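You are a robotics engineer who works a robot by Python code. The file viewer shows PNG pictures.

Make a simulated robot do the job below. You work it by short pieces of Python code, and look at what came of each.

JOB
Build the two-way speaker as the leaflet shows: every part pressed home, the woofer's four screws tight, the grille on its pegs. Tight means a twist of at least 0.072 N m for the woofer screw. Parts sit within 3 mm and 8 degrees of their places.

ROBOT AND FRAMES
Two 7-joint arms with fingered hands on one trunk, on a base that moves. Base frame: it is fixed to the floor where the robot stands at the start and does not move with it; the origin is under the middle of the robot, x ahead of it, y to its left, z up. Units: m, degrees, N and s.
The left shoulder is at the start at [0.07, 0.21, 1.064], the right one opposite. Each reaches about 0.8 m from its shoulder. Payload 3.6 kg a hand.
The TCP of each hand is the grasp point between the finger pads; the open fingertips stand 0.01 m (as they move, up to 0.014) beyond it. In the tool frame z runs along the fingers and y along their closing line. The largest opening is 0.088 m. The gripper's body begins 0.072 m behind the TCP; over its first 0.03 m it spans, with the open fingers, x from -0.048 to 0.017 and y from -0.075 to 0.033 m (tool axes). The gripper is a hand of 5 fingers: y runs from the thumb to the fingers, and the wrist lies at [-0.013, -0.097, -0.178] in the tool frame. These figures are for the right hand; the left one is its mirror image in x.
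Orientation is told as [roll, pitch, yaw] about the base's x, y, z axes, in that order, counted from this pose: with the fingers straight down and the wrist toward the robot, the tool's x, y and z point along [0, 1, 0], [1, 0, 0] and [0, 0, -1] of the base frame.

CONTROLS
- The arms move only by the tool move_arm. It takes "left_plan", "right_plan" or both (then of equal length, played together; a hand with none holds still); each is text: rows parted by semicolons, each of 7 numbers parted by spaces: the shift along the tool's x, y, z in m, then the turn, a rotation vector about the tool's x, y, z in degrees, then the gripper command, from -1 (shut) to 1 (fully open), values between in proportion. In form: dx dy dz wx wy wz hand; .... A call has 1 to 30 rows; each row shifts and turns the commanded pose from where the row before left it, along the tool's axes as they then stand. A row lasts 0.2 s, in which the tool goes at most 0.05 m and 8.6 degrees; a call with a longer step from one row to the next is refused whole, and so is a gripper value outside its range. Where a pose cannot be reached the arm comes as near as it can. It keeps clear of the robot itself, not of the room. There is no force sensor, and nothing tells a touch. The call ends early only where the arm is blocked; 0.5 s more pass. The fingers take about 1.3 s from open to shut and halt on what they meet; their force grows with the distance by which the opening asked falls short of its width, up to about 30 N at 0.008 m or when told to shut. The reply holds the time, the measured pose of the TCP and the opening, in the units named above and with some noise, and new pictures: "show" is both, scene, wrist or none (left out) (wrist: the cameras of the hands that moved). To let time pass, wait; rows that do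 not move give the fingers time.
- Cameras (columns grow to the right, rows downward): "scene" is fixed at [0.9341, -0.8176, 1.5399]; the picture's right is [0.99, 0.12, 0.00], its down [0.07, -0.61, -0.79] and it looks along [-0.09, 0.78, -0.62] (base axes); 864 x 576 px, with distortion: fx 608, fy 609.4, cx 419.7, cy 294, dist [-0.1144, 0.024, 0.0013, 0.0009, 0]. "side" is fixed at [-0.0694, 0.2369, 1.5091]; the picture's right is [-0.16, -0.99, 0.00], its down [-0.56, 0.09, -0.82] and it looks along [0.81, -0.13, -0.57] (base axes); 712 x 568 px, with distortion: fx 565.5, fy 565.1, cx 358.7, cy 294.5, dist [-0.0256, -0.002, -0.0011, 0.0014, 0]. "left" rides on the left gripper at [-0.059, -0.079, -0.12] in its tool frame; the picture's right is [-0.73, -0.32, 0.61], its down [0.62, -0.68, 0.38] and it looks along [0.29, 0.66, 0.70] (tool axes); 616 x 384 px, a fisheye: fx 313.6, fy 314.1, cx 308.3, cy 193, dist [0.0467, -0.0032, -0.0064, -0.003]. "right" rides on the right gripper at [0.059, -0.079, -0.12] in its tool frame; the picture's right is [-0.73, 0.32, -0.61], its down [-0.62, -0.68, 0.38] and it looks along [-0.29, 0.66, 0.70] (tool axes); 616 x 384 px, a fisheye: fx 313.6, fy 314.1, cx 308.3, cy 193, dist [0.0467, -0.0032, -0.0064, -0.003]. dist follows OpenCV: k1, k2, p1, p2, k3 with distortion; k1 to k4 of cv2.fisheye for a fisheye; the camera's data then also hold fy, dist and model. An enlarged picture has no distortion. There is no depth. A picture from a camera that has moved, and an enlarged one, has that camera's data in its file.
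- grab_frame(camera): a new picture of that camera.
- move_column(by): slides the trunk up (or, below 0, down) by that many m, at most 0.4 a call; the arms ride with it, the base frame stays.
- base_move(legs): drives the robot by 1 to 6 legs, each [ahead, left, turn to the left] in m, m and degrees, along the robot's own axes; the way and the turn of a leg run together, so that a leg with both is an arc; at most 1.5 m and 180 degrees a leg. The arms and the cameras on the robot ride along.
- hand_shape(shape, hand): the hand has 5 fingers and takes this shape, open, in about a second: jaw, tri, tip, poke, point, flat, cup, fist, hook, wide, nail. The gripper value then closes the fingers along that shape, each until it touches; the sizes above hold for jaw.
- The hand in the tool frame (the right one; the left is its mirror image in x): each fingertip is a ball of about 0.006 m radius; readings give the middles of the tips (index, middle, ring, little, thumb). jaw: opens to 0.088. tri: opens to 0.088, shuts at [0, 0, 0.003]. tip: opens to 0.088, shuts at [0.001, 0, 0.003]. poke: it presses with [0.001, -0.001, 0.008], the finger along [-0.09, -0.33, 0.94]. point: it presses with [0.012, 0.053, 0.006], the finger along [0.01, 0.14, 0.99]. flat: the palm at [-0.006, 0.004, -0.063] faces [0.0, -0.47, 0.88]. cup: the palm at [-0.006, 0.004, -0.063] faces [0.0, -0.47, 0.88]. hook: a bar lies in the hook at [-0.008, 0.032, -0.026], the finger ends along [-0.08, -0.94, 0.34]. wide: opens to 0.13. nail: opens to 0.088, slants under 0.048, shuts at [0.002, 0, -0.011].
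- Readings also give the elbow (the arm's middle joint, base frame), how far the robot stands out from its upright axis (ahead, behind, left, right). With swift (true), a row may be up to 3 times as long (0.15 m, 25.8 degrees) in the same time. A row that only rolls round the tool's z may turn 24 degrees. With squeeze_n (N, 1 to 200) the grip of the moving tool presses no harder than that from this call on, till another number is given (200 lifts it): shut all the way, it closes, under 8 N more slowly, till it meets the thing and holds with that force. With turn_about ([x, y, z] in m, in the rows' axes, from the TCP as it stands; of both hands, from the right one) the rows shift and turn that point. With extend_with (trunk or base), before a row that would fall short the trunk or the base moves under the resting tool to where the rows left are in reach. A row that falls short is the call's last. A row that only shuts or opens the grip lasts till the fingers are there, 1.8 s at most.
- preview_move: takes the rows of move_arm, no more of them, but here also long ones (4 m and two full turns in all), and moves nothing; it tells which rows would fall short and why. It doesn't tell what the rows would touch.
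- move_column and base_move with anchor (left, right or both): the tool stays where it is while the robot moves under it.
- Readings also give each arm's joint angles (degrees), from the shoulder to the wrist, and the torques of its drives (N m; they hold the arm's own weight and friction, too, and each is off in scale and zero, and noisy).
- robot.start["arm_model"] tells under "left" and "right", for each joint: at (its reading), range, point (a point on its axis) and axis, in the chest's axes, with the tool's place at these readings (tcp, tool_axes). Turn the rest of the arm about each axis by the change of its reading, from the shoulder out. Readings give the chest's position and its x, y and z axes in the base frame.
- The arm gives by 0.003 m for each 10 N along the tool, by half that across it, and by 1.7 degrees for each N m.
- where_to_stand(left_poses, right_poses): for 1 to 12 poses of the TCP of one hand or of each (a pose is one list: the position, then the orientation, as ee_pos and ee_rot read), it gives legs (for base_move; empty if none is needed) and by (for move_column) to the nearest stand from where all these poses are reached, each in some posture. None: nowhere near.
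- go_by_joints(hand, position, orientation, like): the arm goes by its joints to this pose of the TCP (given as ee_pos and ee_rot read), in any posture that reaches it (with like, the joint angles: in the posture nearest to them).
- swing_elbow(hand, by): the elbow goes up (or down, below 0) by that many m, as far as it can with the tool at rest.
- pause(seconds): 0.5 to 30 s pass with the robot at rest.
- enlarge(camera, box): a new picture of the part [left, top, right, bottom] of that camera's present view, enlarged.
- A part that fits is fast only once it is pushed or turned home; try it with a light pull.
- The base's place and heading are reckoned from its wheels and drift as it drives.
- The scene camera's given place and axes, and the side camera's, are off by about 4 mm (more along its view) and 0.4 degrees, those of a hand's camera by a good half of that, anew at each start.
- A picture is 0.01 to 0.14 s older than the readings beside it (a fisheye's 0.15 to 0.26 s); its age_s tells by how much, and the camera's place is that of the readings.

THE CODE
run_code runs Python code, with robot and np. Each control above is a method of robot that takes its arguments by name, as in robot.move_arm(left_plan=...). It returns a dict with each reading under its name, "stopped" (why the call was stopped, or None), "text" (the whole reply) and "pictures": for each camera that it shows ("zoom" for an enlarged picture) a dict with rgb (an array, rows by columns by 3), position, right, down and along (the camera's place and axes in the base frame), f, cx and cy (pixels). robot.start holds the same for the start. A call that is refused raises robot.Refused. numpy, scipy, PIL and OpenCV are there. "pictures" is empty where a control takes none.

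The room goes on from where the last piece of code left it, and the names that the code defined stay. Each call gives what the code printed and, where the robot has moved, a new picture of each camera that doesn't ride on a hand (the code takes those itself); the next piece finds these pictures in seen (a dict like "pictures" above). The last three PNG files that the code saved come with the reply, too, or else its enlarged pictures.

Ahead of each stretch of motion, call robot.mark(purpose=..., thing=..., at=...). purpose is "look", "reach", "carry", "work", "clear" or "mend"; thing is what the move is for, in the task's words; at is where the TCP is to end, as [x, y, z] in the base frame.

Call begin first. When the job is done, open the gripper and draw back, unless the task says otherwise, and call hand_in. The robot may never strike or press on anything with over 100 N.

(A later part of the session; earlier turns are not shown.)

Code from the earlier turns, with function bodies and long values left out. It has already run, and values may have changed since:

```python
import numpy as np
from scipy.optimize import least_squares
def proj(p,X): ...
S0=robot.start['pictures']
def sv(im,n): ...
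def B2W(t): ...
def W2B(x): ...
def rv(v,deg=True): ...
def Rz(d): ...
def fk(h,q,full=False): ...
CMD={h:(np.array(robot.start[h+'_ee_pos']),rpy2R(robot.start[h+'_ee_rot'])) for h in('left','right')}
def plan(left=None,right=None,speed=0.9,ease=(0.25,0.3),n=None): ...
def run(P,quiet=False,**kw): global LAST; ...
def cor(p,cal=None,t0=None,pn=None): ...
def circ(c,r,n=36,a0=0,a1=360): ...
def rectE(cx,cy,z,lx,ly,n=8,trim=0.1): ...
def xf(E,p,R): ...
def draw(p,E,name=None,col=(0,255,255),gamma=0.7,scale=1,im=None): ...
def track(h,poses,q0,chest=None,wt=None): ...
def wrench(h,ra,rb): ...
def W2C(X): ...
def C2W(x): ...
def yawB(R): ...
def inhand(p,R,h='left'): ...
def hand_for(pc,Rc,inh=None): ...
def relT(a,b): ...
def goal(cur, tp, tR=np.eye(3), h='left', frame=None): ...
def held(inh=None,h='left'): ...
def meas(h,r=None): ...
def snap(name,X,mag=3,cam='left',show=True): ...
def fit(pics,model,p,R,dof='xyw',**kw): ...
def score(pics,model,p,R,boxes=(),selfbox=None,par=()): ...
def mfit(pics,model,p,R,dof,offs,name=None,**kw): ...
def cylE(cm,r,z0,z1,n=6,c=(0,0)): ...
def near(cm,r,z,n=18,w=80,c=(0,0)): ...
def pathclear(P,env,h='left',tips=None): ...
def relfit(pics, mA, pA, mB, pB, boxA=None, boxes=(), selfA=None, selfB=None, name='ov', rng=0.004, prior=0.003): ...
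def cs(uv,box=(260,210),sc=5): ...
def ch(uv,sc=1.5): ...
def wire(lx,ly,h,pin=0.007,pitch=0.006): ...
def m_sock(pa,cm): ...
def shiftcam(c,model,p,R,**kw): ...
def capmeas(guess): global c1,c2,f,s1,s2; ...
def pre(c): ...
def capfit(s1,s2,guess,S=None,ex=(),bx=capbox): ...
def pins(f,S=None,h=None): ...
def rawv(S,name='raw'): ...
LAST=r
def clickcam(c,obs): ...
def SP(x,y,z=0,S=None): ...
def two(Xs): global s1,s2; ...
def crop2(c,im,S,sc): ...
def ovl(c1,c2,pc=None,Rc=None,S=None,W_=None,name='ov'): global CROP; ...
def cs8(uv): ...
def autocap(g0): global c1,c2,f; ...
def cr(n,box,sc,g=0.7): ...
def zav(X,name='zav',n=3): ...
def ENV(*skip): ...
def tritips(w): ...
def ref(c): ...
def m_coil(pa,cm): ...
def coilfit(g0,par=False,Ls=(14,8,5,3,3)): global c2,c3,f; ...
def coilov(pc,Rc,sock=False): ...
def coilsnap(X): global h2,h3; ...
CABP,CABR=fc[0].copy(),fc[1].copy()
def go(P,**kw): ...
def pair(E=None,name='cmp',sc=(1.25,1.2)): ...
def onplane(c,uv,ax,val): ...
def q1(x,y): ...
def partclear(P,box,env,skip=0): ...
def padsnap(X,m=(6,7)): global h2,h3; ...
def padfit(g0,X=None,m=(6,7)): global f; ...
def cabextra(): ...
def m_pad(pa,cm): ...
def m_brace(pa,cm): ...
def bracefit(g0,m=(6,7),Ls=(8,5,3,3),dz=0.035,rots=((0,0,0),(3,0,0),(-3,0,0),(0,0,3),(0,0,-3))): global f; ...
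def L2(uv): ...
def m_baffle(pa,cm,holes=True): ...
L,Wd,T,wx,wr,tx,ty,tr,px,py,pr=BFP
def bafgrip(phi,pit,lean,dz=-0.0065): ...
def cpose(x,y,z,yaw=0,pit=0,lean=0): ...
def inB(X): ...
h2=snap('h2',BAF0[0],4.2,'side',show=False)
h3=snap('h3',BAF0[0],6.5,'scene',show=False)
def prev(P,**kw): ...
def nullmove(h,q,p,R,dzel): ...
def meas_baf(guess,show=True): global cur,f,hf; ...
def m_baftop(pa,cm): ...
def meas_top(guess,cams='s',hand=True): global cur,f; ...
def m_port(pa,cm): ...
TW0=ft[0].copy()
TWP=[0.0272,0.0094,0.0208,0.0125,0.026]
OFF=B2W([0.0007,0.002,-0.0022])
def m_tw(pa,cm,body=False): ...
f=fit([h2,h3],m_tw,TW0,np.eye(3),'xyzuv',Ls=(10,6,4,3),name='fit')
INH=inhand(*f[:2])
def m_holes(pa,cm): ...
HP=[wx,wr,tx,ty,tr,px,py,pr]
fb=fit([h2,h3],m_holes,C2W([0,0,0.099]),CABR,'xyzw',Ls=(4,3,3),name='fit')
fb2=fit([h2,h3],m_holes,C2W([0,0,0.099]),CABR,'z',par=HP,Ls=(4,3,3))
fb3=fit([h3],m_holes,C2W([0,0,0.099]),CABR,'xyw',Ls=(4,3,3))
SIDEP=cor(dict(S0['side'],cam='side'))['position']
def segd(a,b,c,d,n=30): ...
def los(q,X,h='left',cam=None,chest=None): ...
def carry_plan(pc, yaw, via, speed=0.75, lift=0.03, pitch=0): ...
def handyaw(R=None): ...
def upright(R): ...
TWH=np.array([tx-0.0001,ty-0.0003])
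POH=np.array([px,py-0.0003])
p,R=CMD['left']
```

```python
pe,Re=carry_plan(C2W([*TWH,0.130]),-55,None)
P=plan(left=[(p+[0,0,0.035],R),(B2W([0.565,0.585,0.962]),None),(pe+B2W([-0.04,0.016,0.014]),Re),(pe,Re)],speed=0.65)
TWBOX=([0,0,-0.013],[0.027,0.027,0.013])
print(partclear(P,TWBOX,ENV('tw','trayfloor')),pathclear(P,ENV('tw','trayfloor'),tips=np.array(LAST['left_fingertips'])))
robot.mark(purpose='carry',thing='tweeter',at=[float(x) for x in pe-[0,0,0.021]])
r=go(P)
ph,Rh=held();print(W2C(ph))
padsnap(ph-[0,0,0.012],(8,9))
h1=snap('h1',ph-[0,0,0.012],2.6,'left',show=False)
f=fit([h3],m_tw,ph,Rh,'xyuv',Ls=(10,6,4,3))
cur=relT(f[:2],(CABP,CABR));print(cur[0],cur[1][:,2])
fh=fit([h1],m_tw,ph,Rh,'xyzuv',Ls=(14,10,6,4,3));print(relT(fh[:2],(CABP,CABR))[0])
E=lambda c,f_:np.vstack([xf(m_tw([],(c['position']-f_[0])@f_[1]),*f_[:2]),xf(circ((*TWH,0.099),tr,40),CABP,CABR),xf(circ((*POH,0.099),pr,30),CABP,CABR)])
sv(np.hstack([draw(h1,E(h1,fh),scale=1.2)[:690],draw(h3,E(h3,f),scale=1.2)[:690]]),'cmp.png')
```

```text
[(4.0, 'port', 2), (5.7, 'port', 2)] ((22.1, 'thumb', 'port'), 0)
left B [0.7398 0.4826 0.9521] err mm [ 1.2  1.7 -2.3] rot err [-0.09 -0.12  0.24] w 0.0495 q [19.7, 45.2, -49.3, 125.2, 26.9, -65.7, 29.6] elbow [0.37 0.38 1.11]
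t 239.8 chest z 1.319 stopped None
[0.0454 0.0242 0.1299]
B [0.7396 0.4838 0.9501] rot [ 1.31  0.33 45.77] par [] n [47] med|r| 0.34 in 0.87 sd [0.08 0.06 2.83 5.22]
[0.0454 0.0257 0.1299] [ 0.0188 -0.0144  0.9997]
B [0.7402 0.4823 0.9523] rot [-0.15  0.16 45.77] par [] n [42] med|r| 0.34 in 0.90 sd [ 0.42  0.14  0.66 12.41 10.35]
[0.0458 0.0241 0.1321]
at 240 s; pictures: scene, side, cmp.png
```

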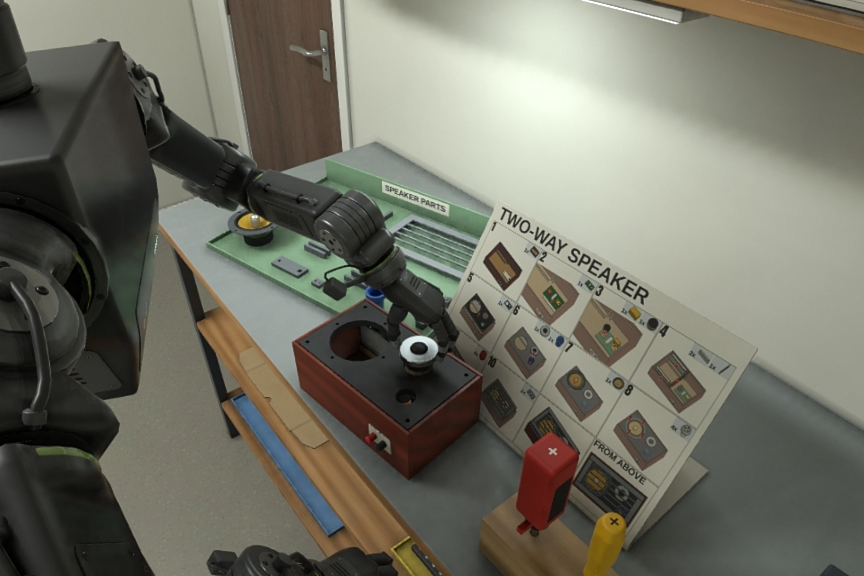

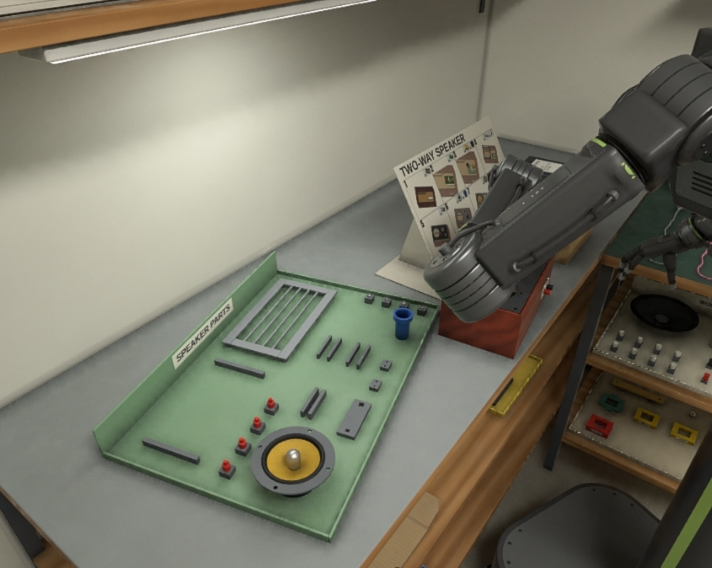

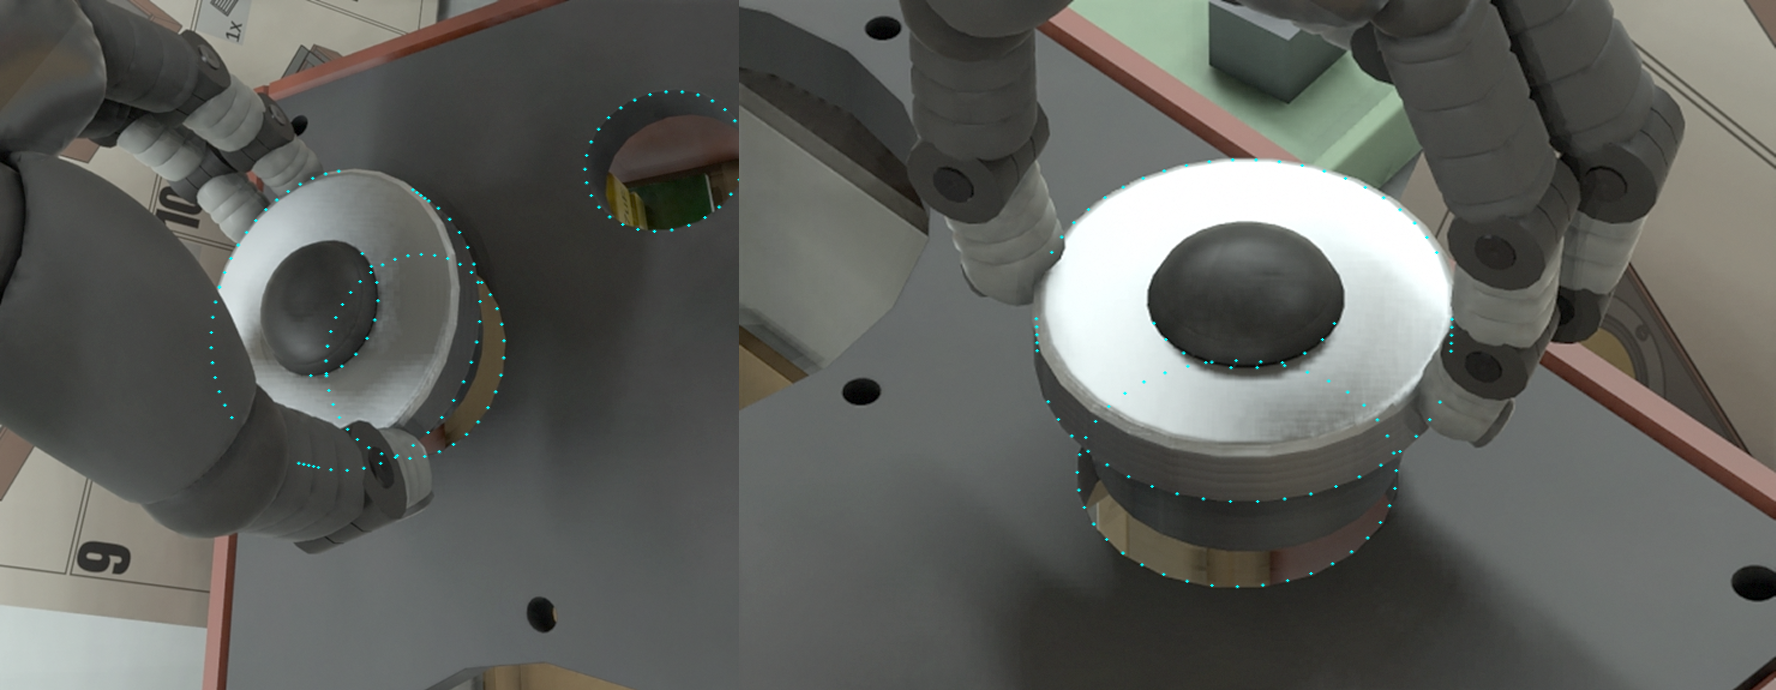

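```python
f=fit([h3,h1],m_tw,f[0],f[1],'xyzuv',Ls=(8,5,4,3))
cur=relT(f[:2],(CABP,CABR));print(cur[0],cur[1][:,2])
def gopos(cur,tp,level=True):
    # hand command that brings an upright round part from cur to tp (cabinet frame)
    Ra=cur[1];return goal(cur,tp,upright(Ra) if level else Ra)
r0=LAST
a=gopos(cur,[*TWH,0.126]);b=gopos(cur,[*TWH,0.113])
P=plan(left=[a,b],n=8);r=go(P)
print(wrench('left',r0,LAST))
def look_tw(z):
    global f,cur,h1
    ph=C2W([*TWH,z])
    padsnap(ph-[0,0,0.008],(8,9))
    h1=snap('h1',ph-[0,0,0.008],2.6,'left',show=False)
    f=mfit([h3,h1],m_tw,ph,CABR,'xyzuv',[(0,0,0),(0,0,0.003),(0,0,-0.003)],Ls=(10,6,4,3))
    cur=relT(f[:2],(CABP,CABR));print(cur[0],cur[1][:,2])
    sv(np.hstack([draw(h1,E(h1,f),scale=1.2)[:690],draw(h3,E(h3,f),scale=1.2)[:690]]),'cmp.png')
look_tw(0.113)
```

```text
B [0.7405 0.4829 0.9513] rot [ 1.15  0.14 45.77] par [] n [50, 41] med|r| 0.51 in 0.82 sd [0.07 0.12 0.12 3.02 4.51]
[0.0462 0.0248 0.1311] [ 0.0144 -0.0142  0.9998]
left B [0.7398 0.4801 0.9384] err mm [ 2.4 -0.6  2. ] rot err [0.11 0.17 0.1 ] w 0.0496 q [18.3, 45.1, -49.6, 122.9, 26.5, -62.3, 29.0] elbow [0.36 0.37 1.1 ]
t 241.7 chest z 1.3205 stopped None
(array([  2.5029,   5.8359, -10.9187]), array([-0.0794,  0.4401,  0.0799]))
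scores [0.43 0.33 0.31] B [0.7396 0.4817 0.9303] rot [ 2.66 -0.97  7.29] par [] n [33, 24] med|r| 0.46 in 0.75 sd [0.07 0.22 0.24 9.01 8.65]
[0.0451 0.0236 0.1101] [-0.0169 -0.0464  0.9988]
at 242 s; pictures: scene, side, cmp.png
```

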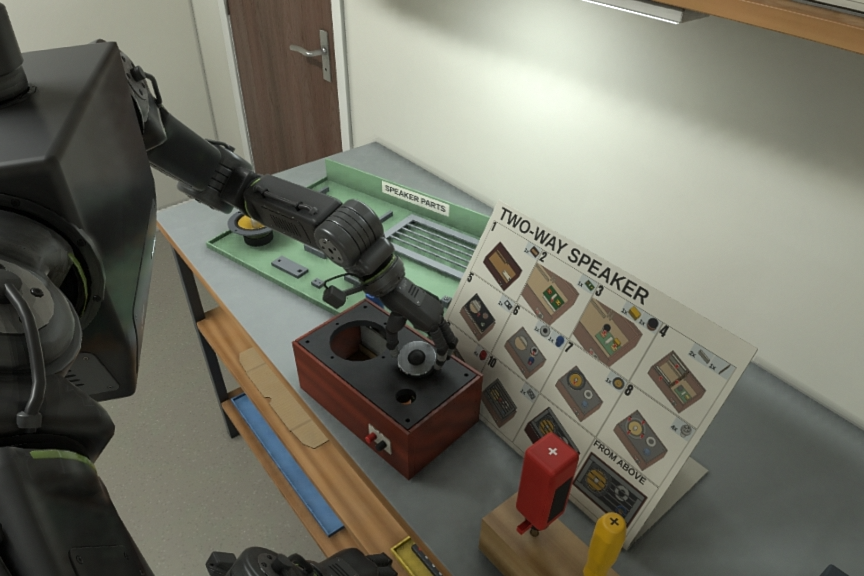

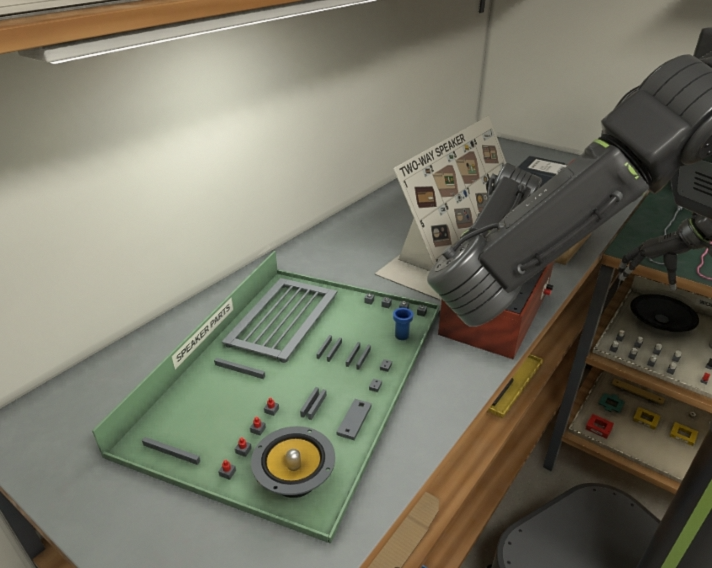

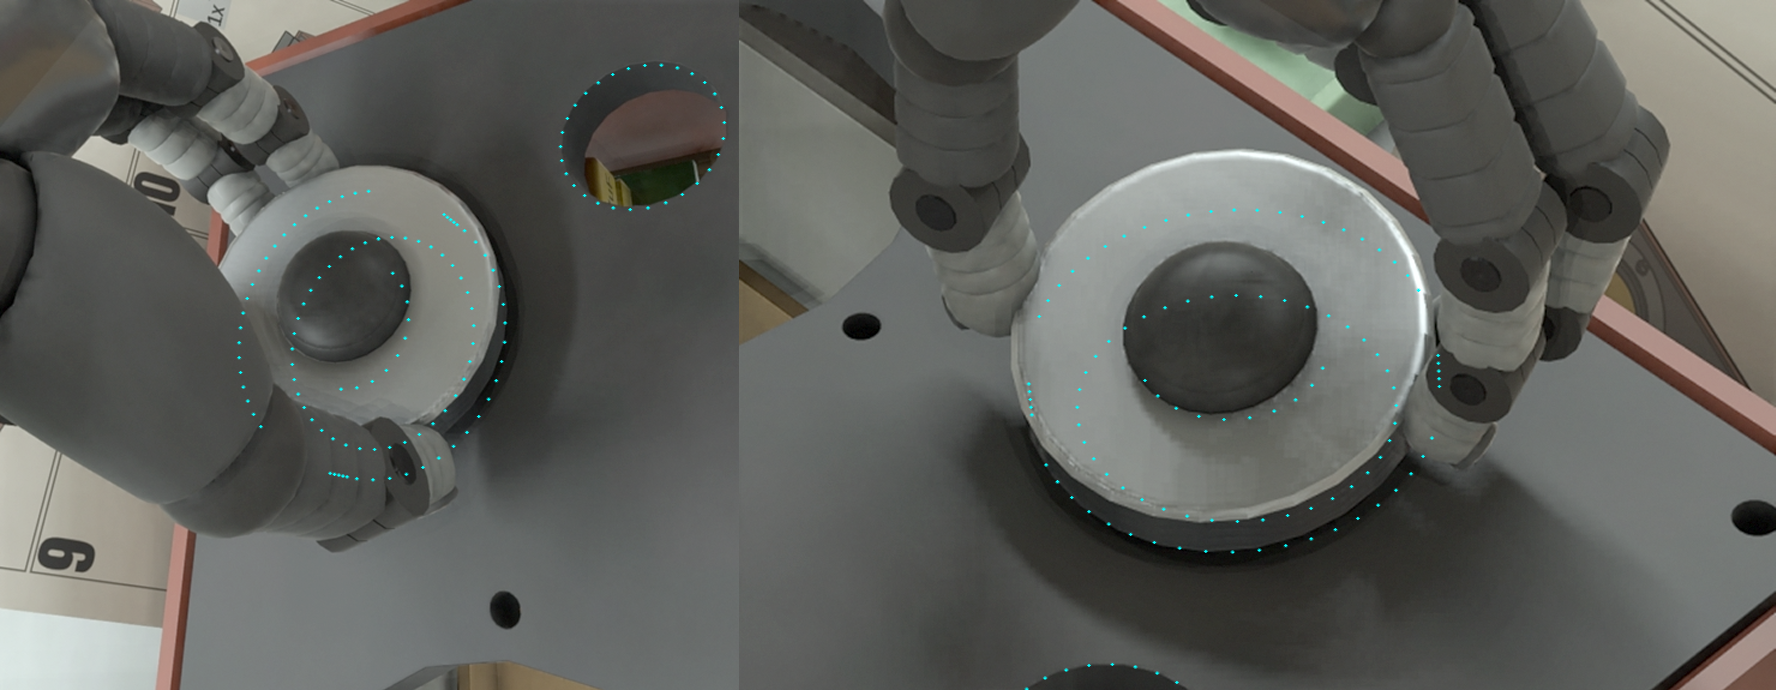

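```python
best=None
for ax in (12,18,24):
    for ay in (-8,0):
        Rg_=CABR@rv([ax,ay,0])
        try: ff=fit([h3,h1],m_tw,C2W([0.044,0.021,0.118]),Rg_,'xyzuv',Ls=(14,10,6,4,3),verbose=False)
        except Exception as e: continue
        s=score([h3,h1],m_tw,ff[0],ff[1],(),None,())
        print(ax,ay,round(s,2),relT(ff,(CABP,CABR))[0],relT(ff,(CABP,CABR))[1][:,2])
        if best is None or s>best[0]: best=(s,ff)
f=best[1];cur=relT(f[:2],(CABP,CABR))
n_=cur[1][:,2];print('tilt',np.degrees(np.arccos(n_[2])),'bottom centre',cur[0]-n_*0.026)
sv(np.hstack([draw(h1,E(h1,f),scale=1.2)[:690],draw(h3,E(h3,f),scale=1.2)[:690]]),'cmp.png')
print(W2C(meas('left')[0]),LAST['left_fingertips'])
```

```text
12 -8 0.42 [0.0459 0.019  0.1208] [-0.0086 -0.1618  0.9868]
12 0 0.49 [0.0455 0.0192 0.1206] [-0.0141 -0.2201  0.9754]
18 -8 0.48 [0.0455 0.0192 0.1205] [-0.0186 -0.23    0.973 ]
18 0 0.48 [0.0454 0.0191 0.1203] [-0.0196 -0.2464  0.969 ]
24 -8 0.48 [0.0454 0.0191 0.1203] [-0.0166 -0.2434  0.9698]
24 0 0.52 [0.0455 0.0191 0.1204] [-0.016  -0.2361  0.9716]
tilt 13.689038847866552 bottom centre [0.0459 0.0253 0.0952]
[0.0451 0.0221 0.1182] [[-0.0081, 0.032, 0.0031], [0.0071, 0.0293, 0.0012], [0.0215, -0.0038, -0.0549], [0.0314, -0.0047, -0.0602], [-0.0013, -0.0314, 0.003]]
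at 242 s; pictures: cmp.png
```

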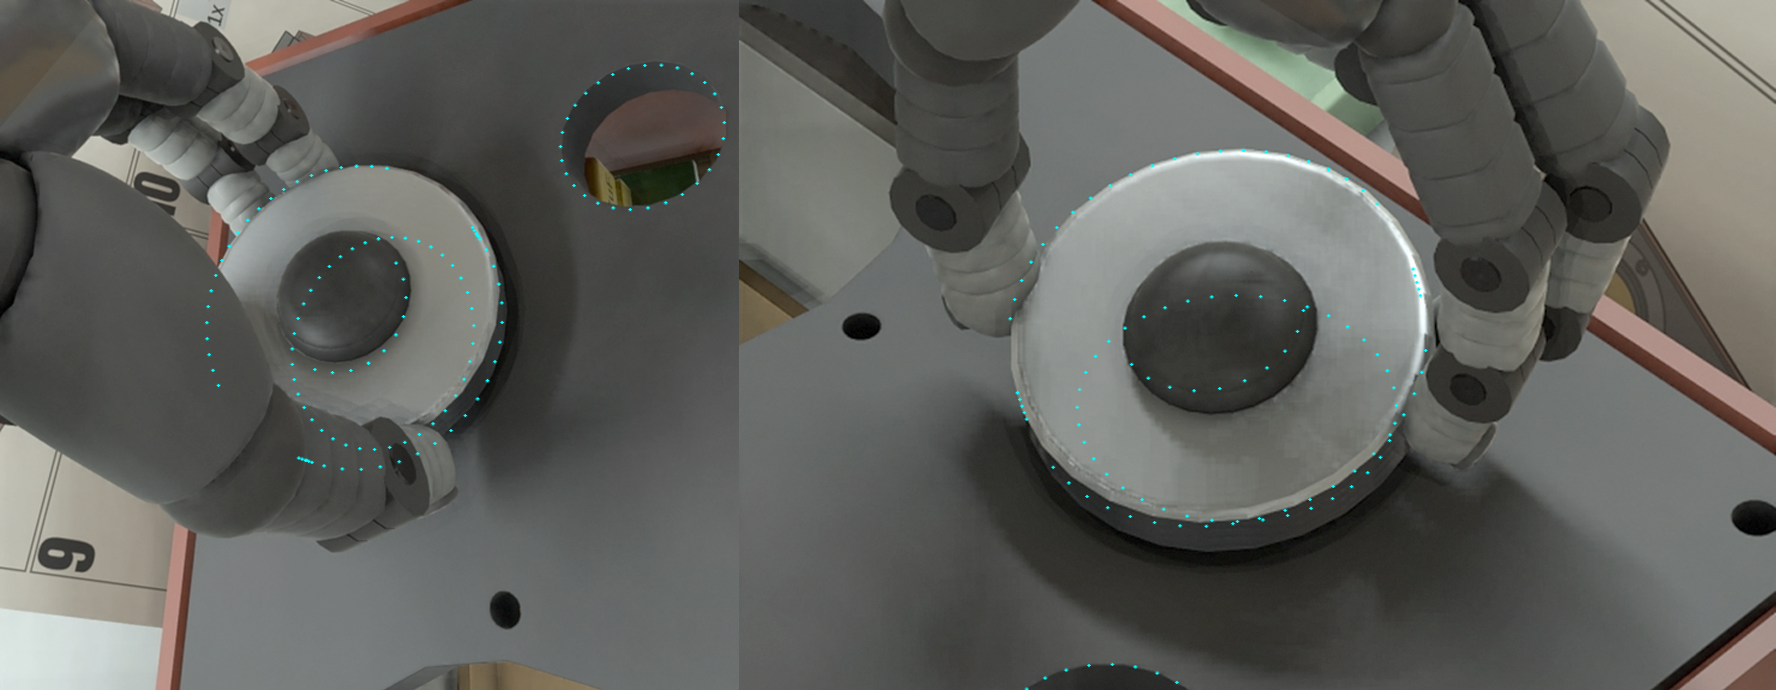

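```python
def m_tw2(pa,cm):
    rf,tf,rb,rd,hb=TWP
    a=np.degrees(np.arctan2(cm[1],cm[0]))
    E=[circ((0,0,-0.0005),rf-0.0002,26,a+90,a+270),near(cm,rf,-tf,20,60),circ((0,0,0.0),rd,14,a-80,a+80),circ((0,0,-0.0004),rf-0.0004,14,a-60,a+60)]
    return np.vstack(E)
res=[]
for ax in (14,20,26):
    for ay in (-8,-2):
      for dy,dz_ in((0.018,0.118),(0.016,0.116),(0.018,0.115)):
        Rg_=CABR@rv([ax,ay,0])
        try: ff=fit([h3,h1],m_tw2,C2W([0.0445,dy,dz_]),Rg_,'xyzuv',Ls=(10,6,4,3),verbose=False)
        except Exception as e: continue
        res.append((score([h3,h1],m_tw2,ff[0],ff[1],(),None,()),ff))
res.sort(key=lambda x:-x[0]);print([round(x[0],2) for x in res])
f=res[0][1];cur=relT(f[:2],(CABP,CABR))
n_=cur[1][:,2];print(cur[0],n_,'tilt',np.degrees(np.arccos(n_[2])),'bottom centre',cur[0]-n_*0.026)
E=lambda c,f_:np.vstack([xf(m_tw2([],(c['position']-f_[0])@f_[1]),*f_[:2]),xf(circ((*POH,0.099),pr,30),CABP,CABR)])
sv(np.hstack([draw(h1,E(h1,f),scale=1.2)[:690],draw(h3,E(h3,f),scale=1.2)[:690]]),'cmp.png')
```

```text
[np.float64(0.47), np.float64(0.43), np.float64(0.43), np.float64(0.4), np.float64(0.38), np.float64(0.38), np.float64(0.37), np.float64(0.36), np.float64(0.36), np.float64(0.35), np.float64(0.34), np.float64(0.32), np.float64(0.32), np.float64(0.32), np.float64(0.29), np.float64(0.27), np.float64(0.26), np.float64(0.26)]
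[0.0452 0.017  0.1195] [-0.0315 -0.3767  0.9258] tilt 22.212344799116646 bottom centre [0.046  0.0268 0.0954]
at 242 s; pictures: cmp.png
```

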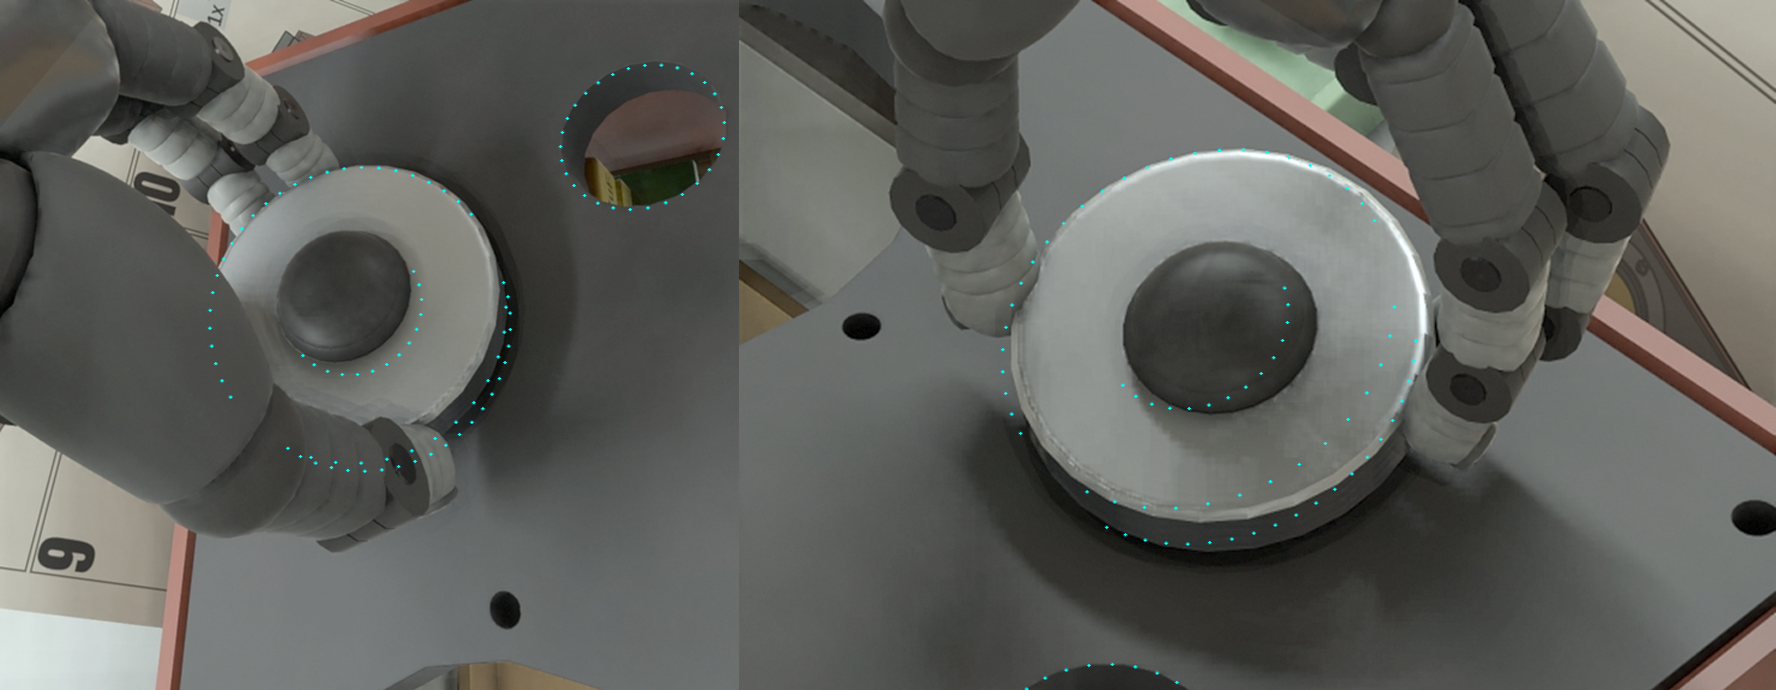

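```python
def circfit(obs,p0,R0_,r,z=0):
    t=np.radians(np.arange(0,360,0.5));Cc=np.stack([r*np.cos(t),r*np.sin(t),z+0*t],1)
    def un(x): return p0+x[:3],rv([x[3],x[4],0],False)@R0_
    def F(x):
        p,R=un(x);X=p+Cc@R.T;o=[]
        for c,uv in obs:
            U=proj(c,X);d=np.array(uv)[:,None]-U[None];k=np.linalg.norm(d,axis=2).argmin(1)
            tg=U[(k+1)%len(U)]-U[k-1];tg/=np.linalg.norm(tg,axis=1)[:,None];dd=d[np.arange(len(k)),k];o.append(dd[:,0]*tg[:,1]-dd[:,1]*tg[:,0])
        return np.concatenate(o)
    s=least_squares(F,np.zeros(5),x_scale=[1e-3]*3+[0.03]*2,diff_step=None,jac='3-point');print('res',np.round(s.fun,1));return un(s.x)
sc=[((x-739)/1.2,y/1.2) for x,y in[(1245,150),(1120,188),(1040,277),(1012,350),(1050,458),(1200,521),(1340,482),(1425,370),(1432,310),(1390,215)]]
hc=[(x/1.2,y/1.2) for x,y in[(370,166),(290,185),(230,255),(450,198),(498,280),(486,360),(440,412)]]
f=circfit([(h3,sc),(h1,hc)],C2W([0.047,0.019,0.118]),CABR@rv([16,8,0]),0.0271,-0.0007)
cur=relT(f[:2],(CABP,CABR))
n_=cur[1][:,2];print(cur[0],n_,'tilt',np.degrees(np.arccos(n_[2])),'bottom centre',cur[0]-n_*0.026)
sv(np.hstack([draw(h1,E(h1,f),scale=1.2)[:690],draw(h3,E(h3,f),scale=1.2)[:690]]),'cmp.png')
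```

```text
res [-2.9  0.4  1.9 -6.  -4.   2.7 -0.6 -3.7 -4.6 -2.5 -2.  -2.7  3.9  1.8 -0.2 -3.2 -1.4]
[0.0479 0.019  0.1183] [ 0.1068 -0.3368  0.9355] tilt 20.689652615341217 bottom centre [0.0451 0.0277 0.094 ]
at 242 s; pictures: cmp.png
```

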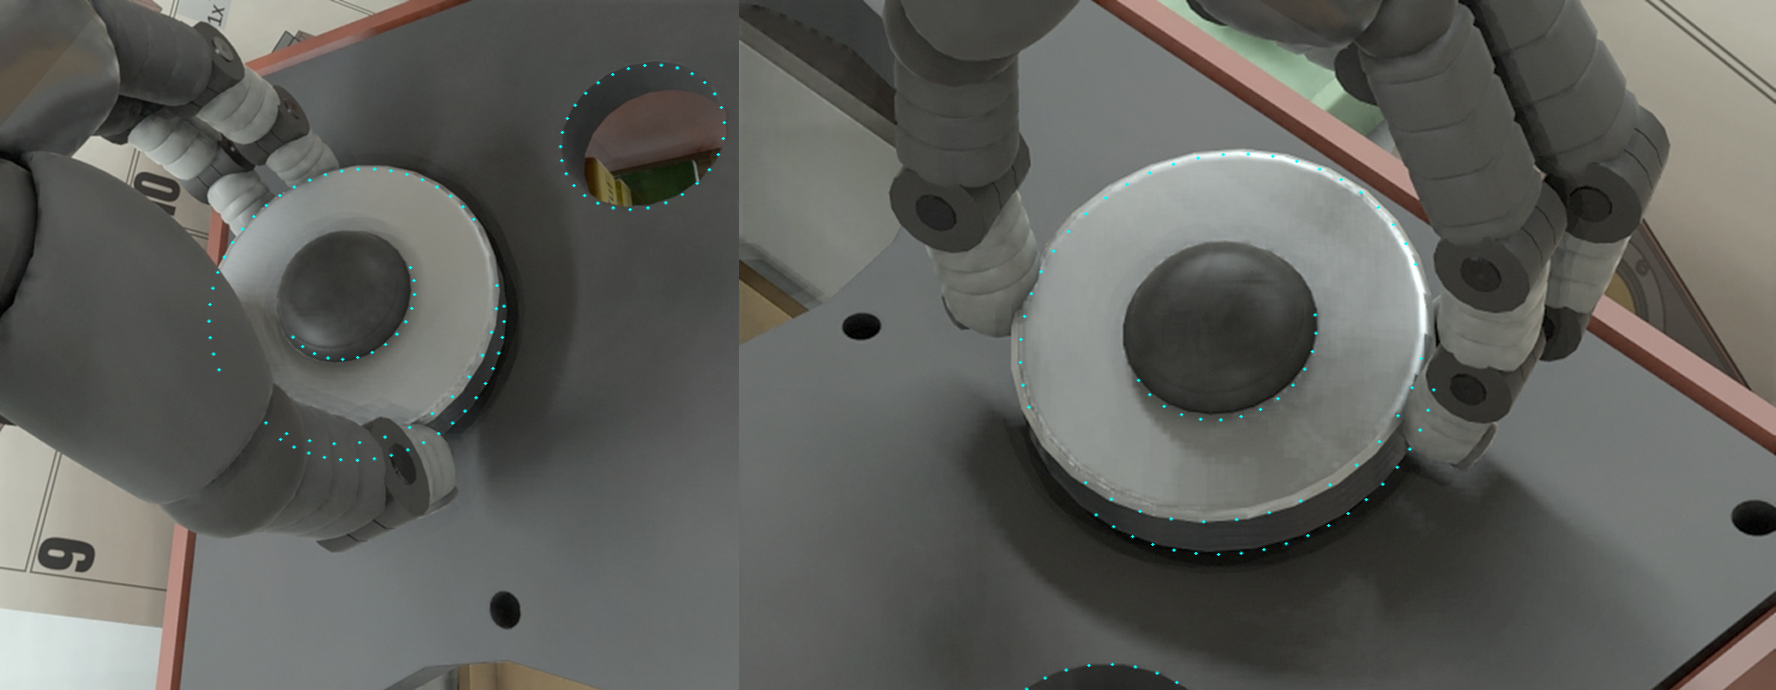

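```python
TWP[0]=0.0275
robot.mark(purpose='mend',thing='tweeter caught on the rim of its hole',at=[float(x) for x in C2W([0.046,0.021,0.123])])
ax_=np.cross(n_,[0,0,1]);ax_/=np.linalg.norm(ax_)
pe,Re=goal(cur,[0.0462,0.0212,0.1232],rv(ax_*10)@cur[1])
pe=pe+B2W([0.0012,-0.0022,0.0043])
p,R=CMD['left']
P=plan(left=[(p+B2W([0.001,-0.002,0.005]),R),(pe,Re)],n=7);r=go(P)
print(wrench('left',r0,LAST),LAST['left_fingertips'])
def look_tw(guess,tilts=((0,0),(5,2),(10,3))):
    global f,cur,h1,n_
    ph=C2W(guess)
    padsnap(ph-[0,0,0.008],(8,9))
    h1=snap('h1',ph-[0,0,0.008],2.6,'left',show=False)
    res=[]
    for a,b in tilts:
        for dz_ in(0,0.002,-0.002):
            try: ff=fit([h3,h1],m_tw2,ph+[0,0,dz_],CABR@rv([a,b,0]),'xyzuv',Ls=(10,6,4,3),verbose=False)
            except Exception as e: continue
            res.append((score([h3,h1],m_tw2,ff[0],ff[1],(),None,()),ff))
    res.sort(key=lambda x:-x[0]);print([round(float(x[0]),2) for x in res])
    f=res[0][1];cur=relT(f[:2],(CABP,CABR));n_=cur[1][:,2];print(cur[0],n_,'tilt',np.degrees(np.arccos(n_[2])),'bottom centre',cur[0]-n_*0.026)
    sv(np.hstack([draw(h1,E(h1,f),scale=1.2)[:690],draw(h3,E(h3,f),scale=1.2)[:690]]),'cmp.png')
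look_tw([0.0462,0.0212,0.1232])
```

```text
left B [0.7371 0.4828 0.9438] err mm [ 0.4  2.4 -1.1] rot err [-0.07  0.08  0.  ] w 0.0498 q [19.5, 47.7, -47.0, 120.0, 41.5, -57.7, 26.1] elbow [0.36 0.38 1.12]
t 243.5 chest z 1.3188 stopped None
(array([1.2359, 4.7685, 0.2531]), array([-1.2097,  0.4112, -0.9772])) [[-0.0086, 0.0319, 0.0028], [0.0078, 0.0313, 0.0034], [0.0215, -0.0038, -0.0549], [0.0314, -0.0047, -0.0602], [0.0007, -0.0325, 0.0028]]
[0.51, 0.48, 0.44, 0.4, 0.39, 0.39, 0.39, 0.37, 0.34]
[0.0464 0.022  0.1253] [-0.0121 -0.0195  0.9997] tilt 1.3178571363732345 bottom centre [0.0467 0.0225 0.0993]
at 244 s; pictures: scene, side, cmp.png
```

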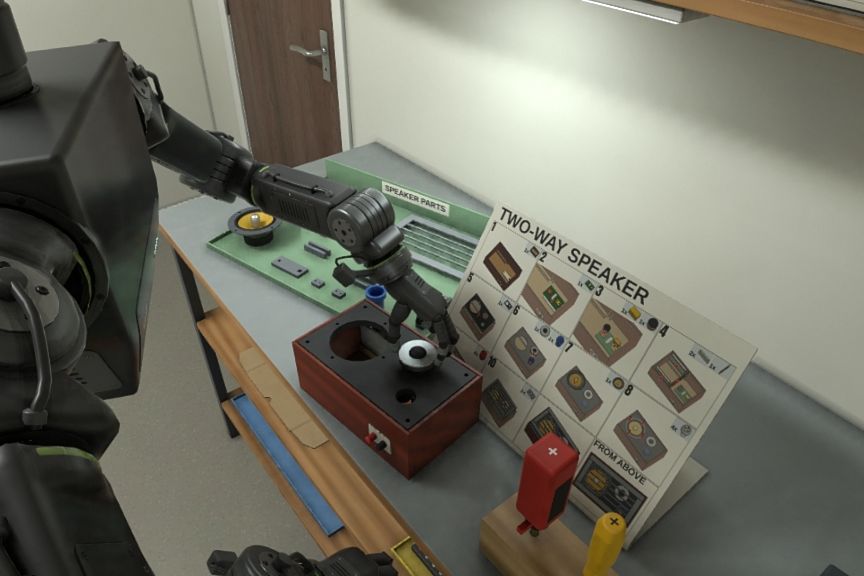

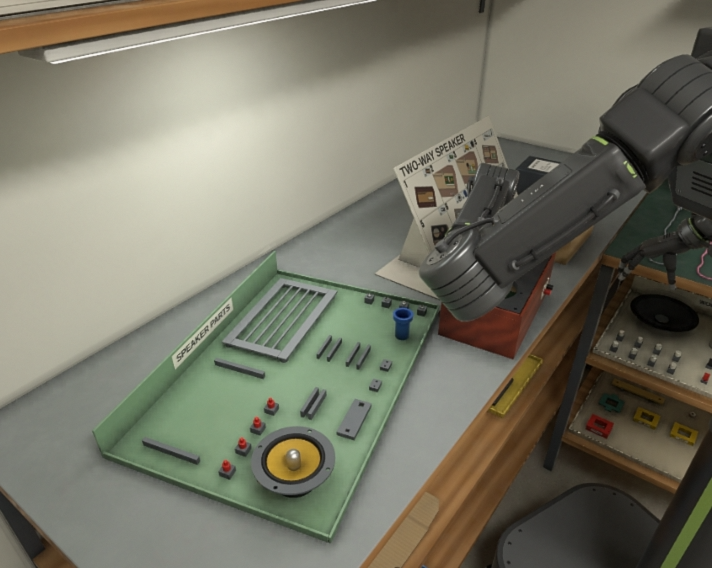

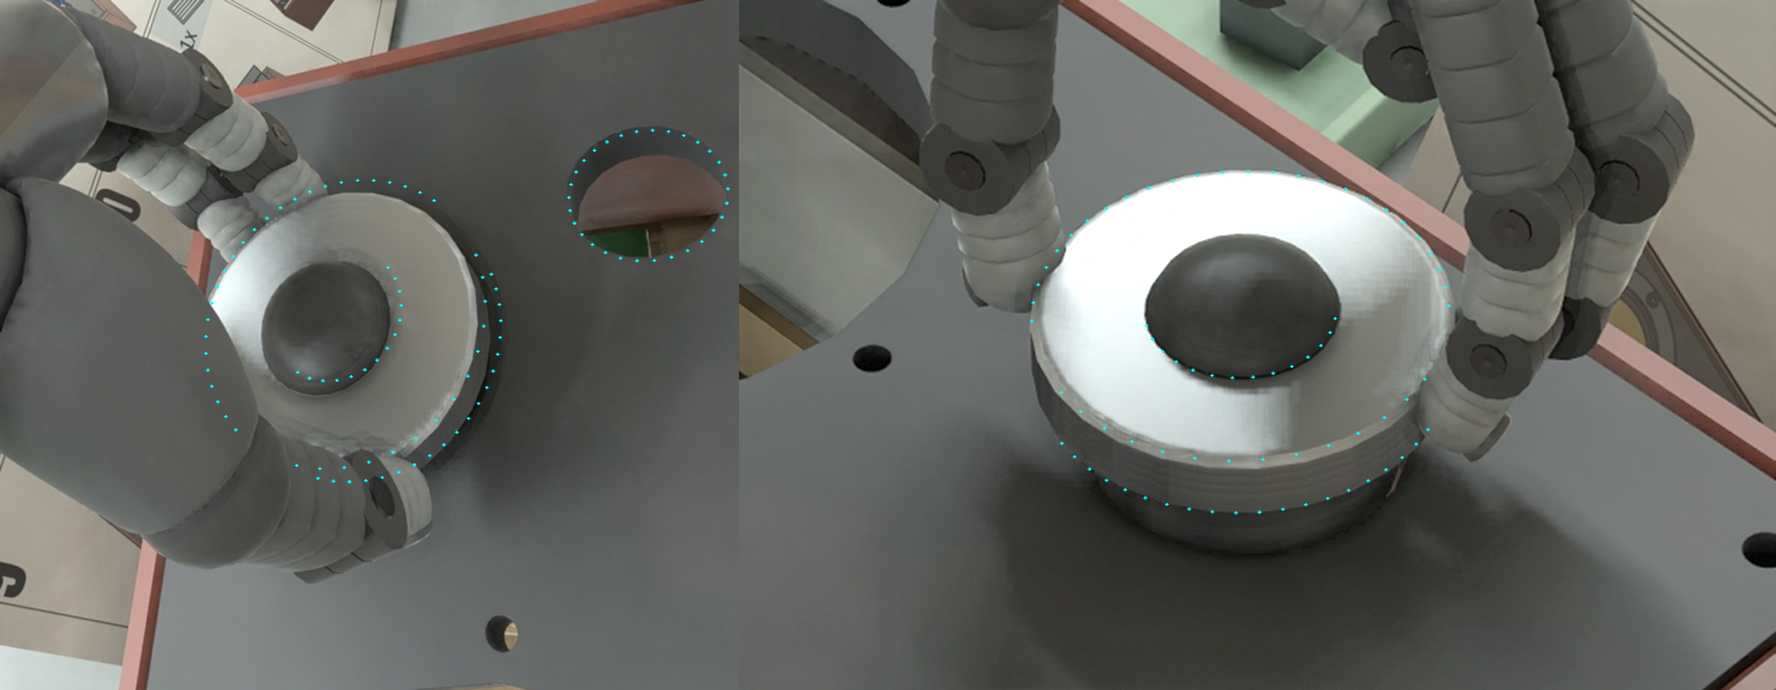

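```python
def m_tw3(pa,cm):
    rf,tf,rb,rd,hb=TWP
    a=np.degrees(np.arctan2(cm[1],cm[0]))
    return np.vstack([circ((0,0,-0.0005),rf-0.0002,26,a+90,a+270),near(cm,rf,-tf,14,60),circ((0,0,0.0003),rd,20,a-80,a+80)])
def rayfit(model,f0,ts,dof='xyzuv',Ls=(8,5,4,3)):
    ray=f0[0]-h3['position'];ray/=np.linalg.norm(ray);res=[]
    for t in ts:
        try: ff=fit([h3,h1],model,f0[0]+ray*t,f0[1],dof,Ls=Ls,verbose=False)
        except Exception as e: continue
        res.append((score([h3,h1],model,ff[0],ff[1],(),None,()),ff))
    res.sort(key=lambda x:-x[0]);print([round(float(x[0]),2) for x in res]);return res[0][1]
f=rayfit(m_tw3,f,(0,0.002,0.003,0.004,0.006))
cur=relT(f[:2],(CABP,CABR));n_=cur[1][:,2];print(cur[0],n_,'tilt',np.degrees(np.arccos(n_[2])),'bottom centre',cur[0]-n_*0.026)
E=lambda c,f_:np.vstack([xf(m_tw3([],(c['position']-f_[0])@f_[1]),*f_[:2]),xf(circ((*POH,0.099),pr,30),CABP,CABR),xf(circ((*TWH,0.099),tr,40),CABP,CABR)])
sv(np.hstack([draw(h1,E(h1,f),scale=1.2)[:690],draw(h3,E(h3,f),scale=1.2)[:690]]),'cmp.png')
```

```text
[0.59, 0.59, 0.56, 0.52, 0.5]
[0.0451 0.0241 0.123 ] [-0.0031 -0.0166  0.9999] tilt 0.9692760951132351 bottom centre [0.0452 0.0245 0.097 ]
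at 244 s; pictures: cmp.png
```

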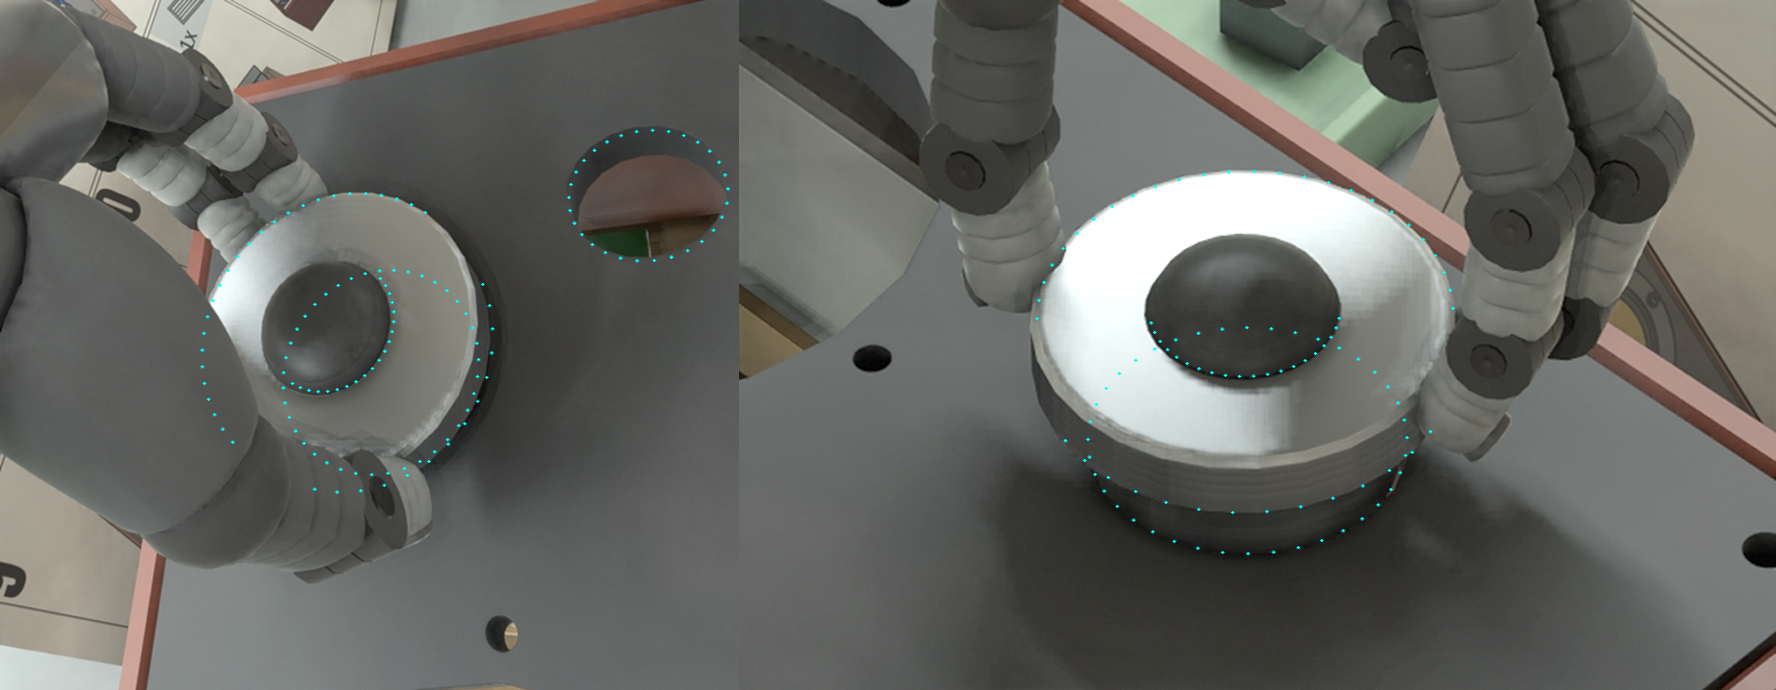

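```python
robot.mark(purpose='carry',thing='tweeter',at=[float(x) for x in C2W([*TWH,0.111])])
r0=LAST;p,R=CMD['left']
P=plan(left=[(p+CABR@[0.0002,0,-0.008],R)],n=5);r=go(P)
print(wrench('left',r0,LAST),LAST['left_fingertips'])
def look_tw(guess):
    global f,cur,h1,n_
    ph=C2W(guess)
    padsnap(ph-[0,0,0.008],(8,9))
    h1=snap('h1',ph-[0,0,0.008],2.6,'left',show=False)
    f0=mfit([h3],m_tw3,ph,CABR,'xzuv',[(0,0,0),(0,0,0.003),(0,0,-0.003)],Ls=(10,6,4,3))
    f=rayfit(m_tw3,f0,(0,0.002,-0.002))
    cur=relT(f[:2],(CABP,CABR));n_=cur[1][:,2];print(cur[0],n_,'tilt',np.degrees(np.arccos(n_[2])),'bottom centre',cur[0]-n_*0.026)
    sv(np.hstack([draw(h1,E(h1,f),scale=1.2)[:690],draw(h3,E(h3,f),scale=1.2)[:690]]),'cmp.png')
look_tw([*TWH,0.116])
```

```text
left B [0.7376 0.4829 0.9354] err mm [ 0.8  2.5 -1.5] rot err [-0.03  0.11  0.08] w 0.0498 q [19.0, 47.4, -47.3, 119.0, 41.1, -56.6, 25.6] elbow [0.35 0.37 1.11]
t 244.8 chest z 1.3188 stopped None
(array([ 0.2314, -2.2067, -2.3578]), array([ 0.5234, -0.3205,  0.4505])) [[-0.0086, 0.0319, 0.0028], [0.0078, 0.0313, 0.0034], [0.0215, -0.0038, -0.0549], [0.0314, -0.0047, -0.0602], [0.001, -0.0302, 0.0016]]
scores [0.61 0.56 0.44] B [0.739  0.4824 0.9355] rot [1.11 0.82 7.32] par [] n [54] med|r| 0.42 in 0.69 sd [0.09 0.06 3.11 5.95]
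[0.72, 0.7, 0.69]
[0.0448 0.0243 0.1156] [ 0.0152 -0.0117  0.9998] tilt 1.0975401811098344 bottom centre [0.0444 0.0246 0.0896]
at 245 s; pictures: scene, side, cmp.png
```

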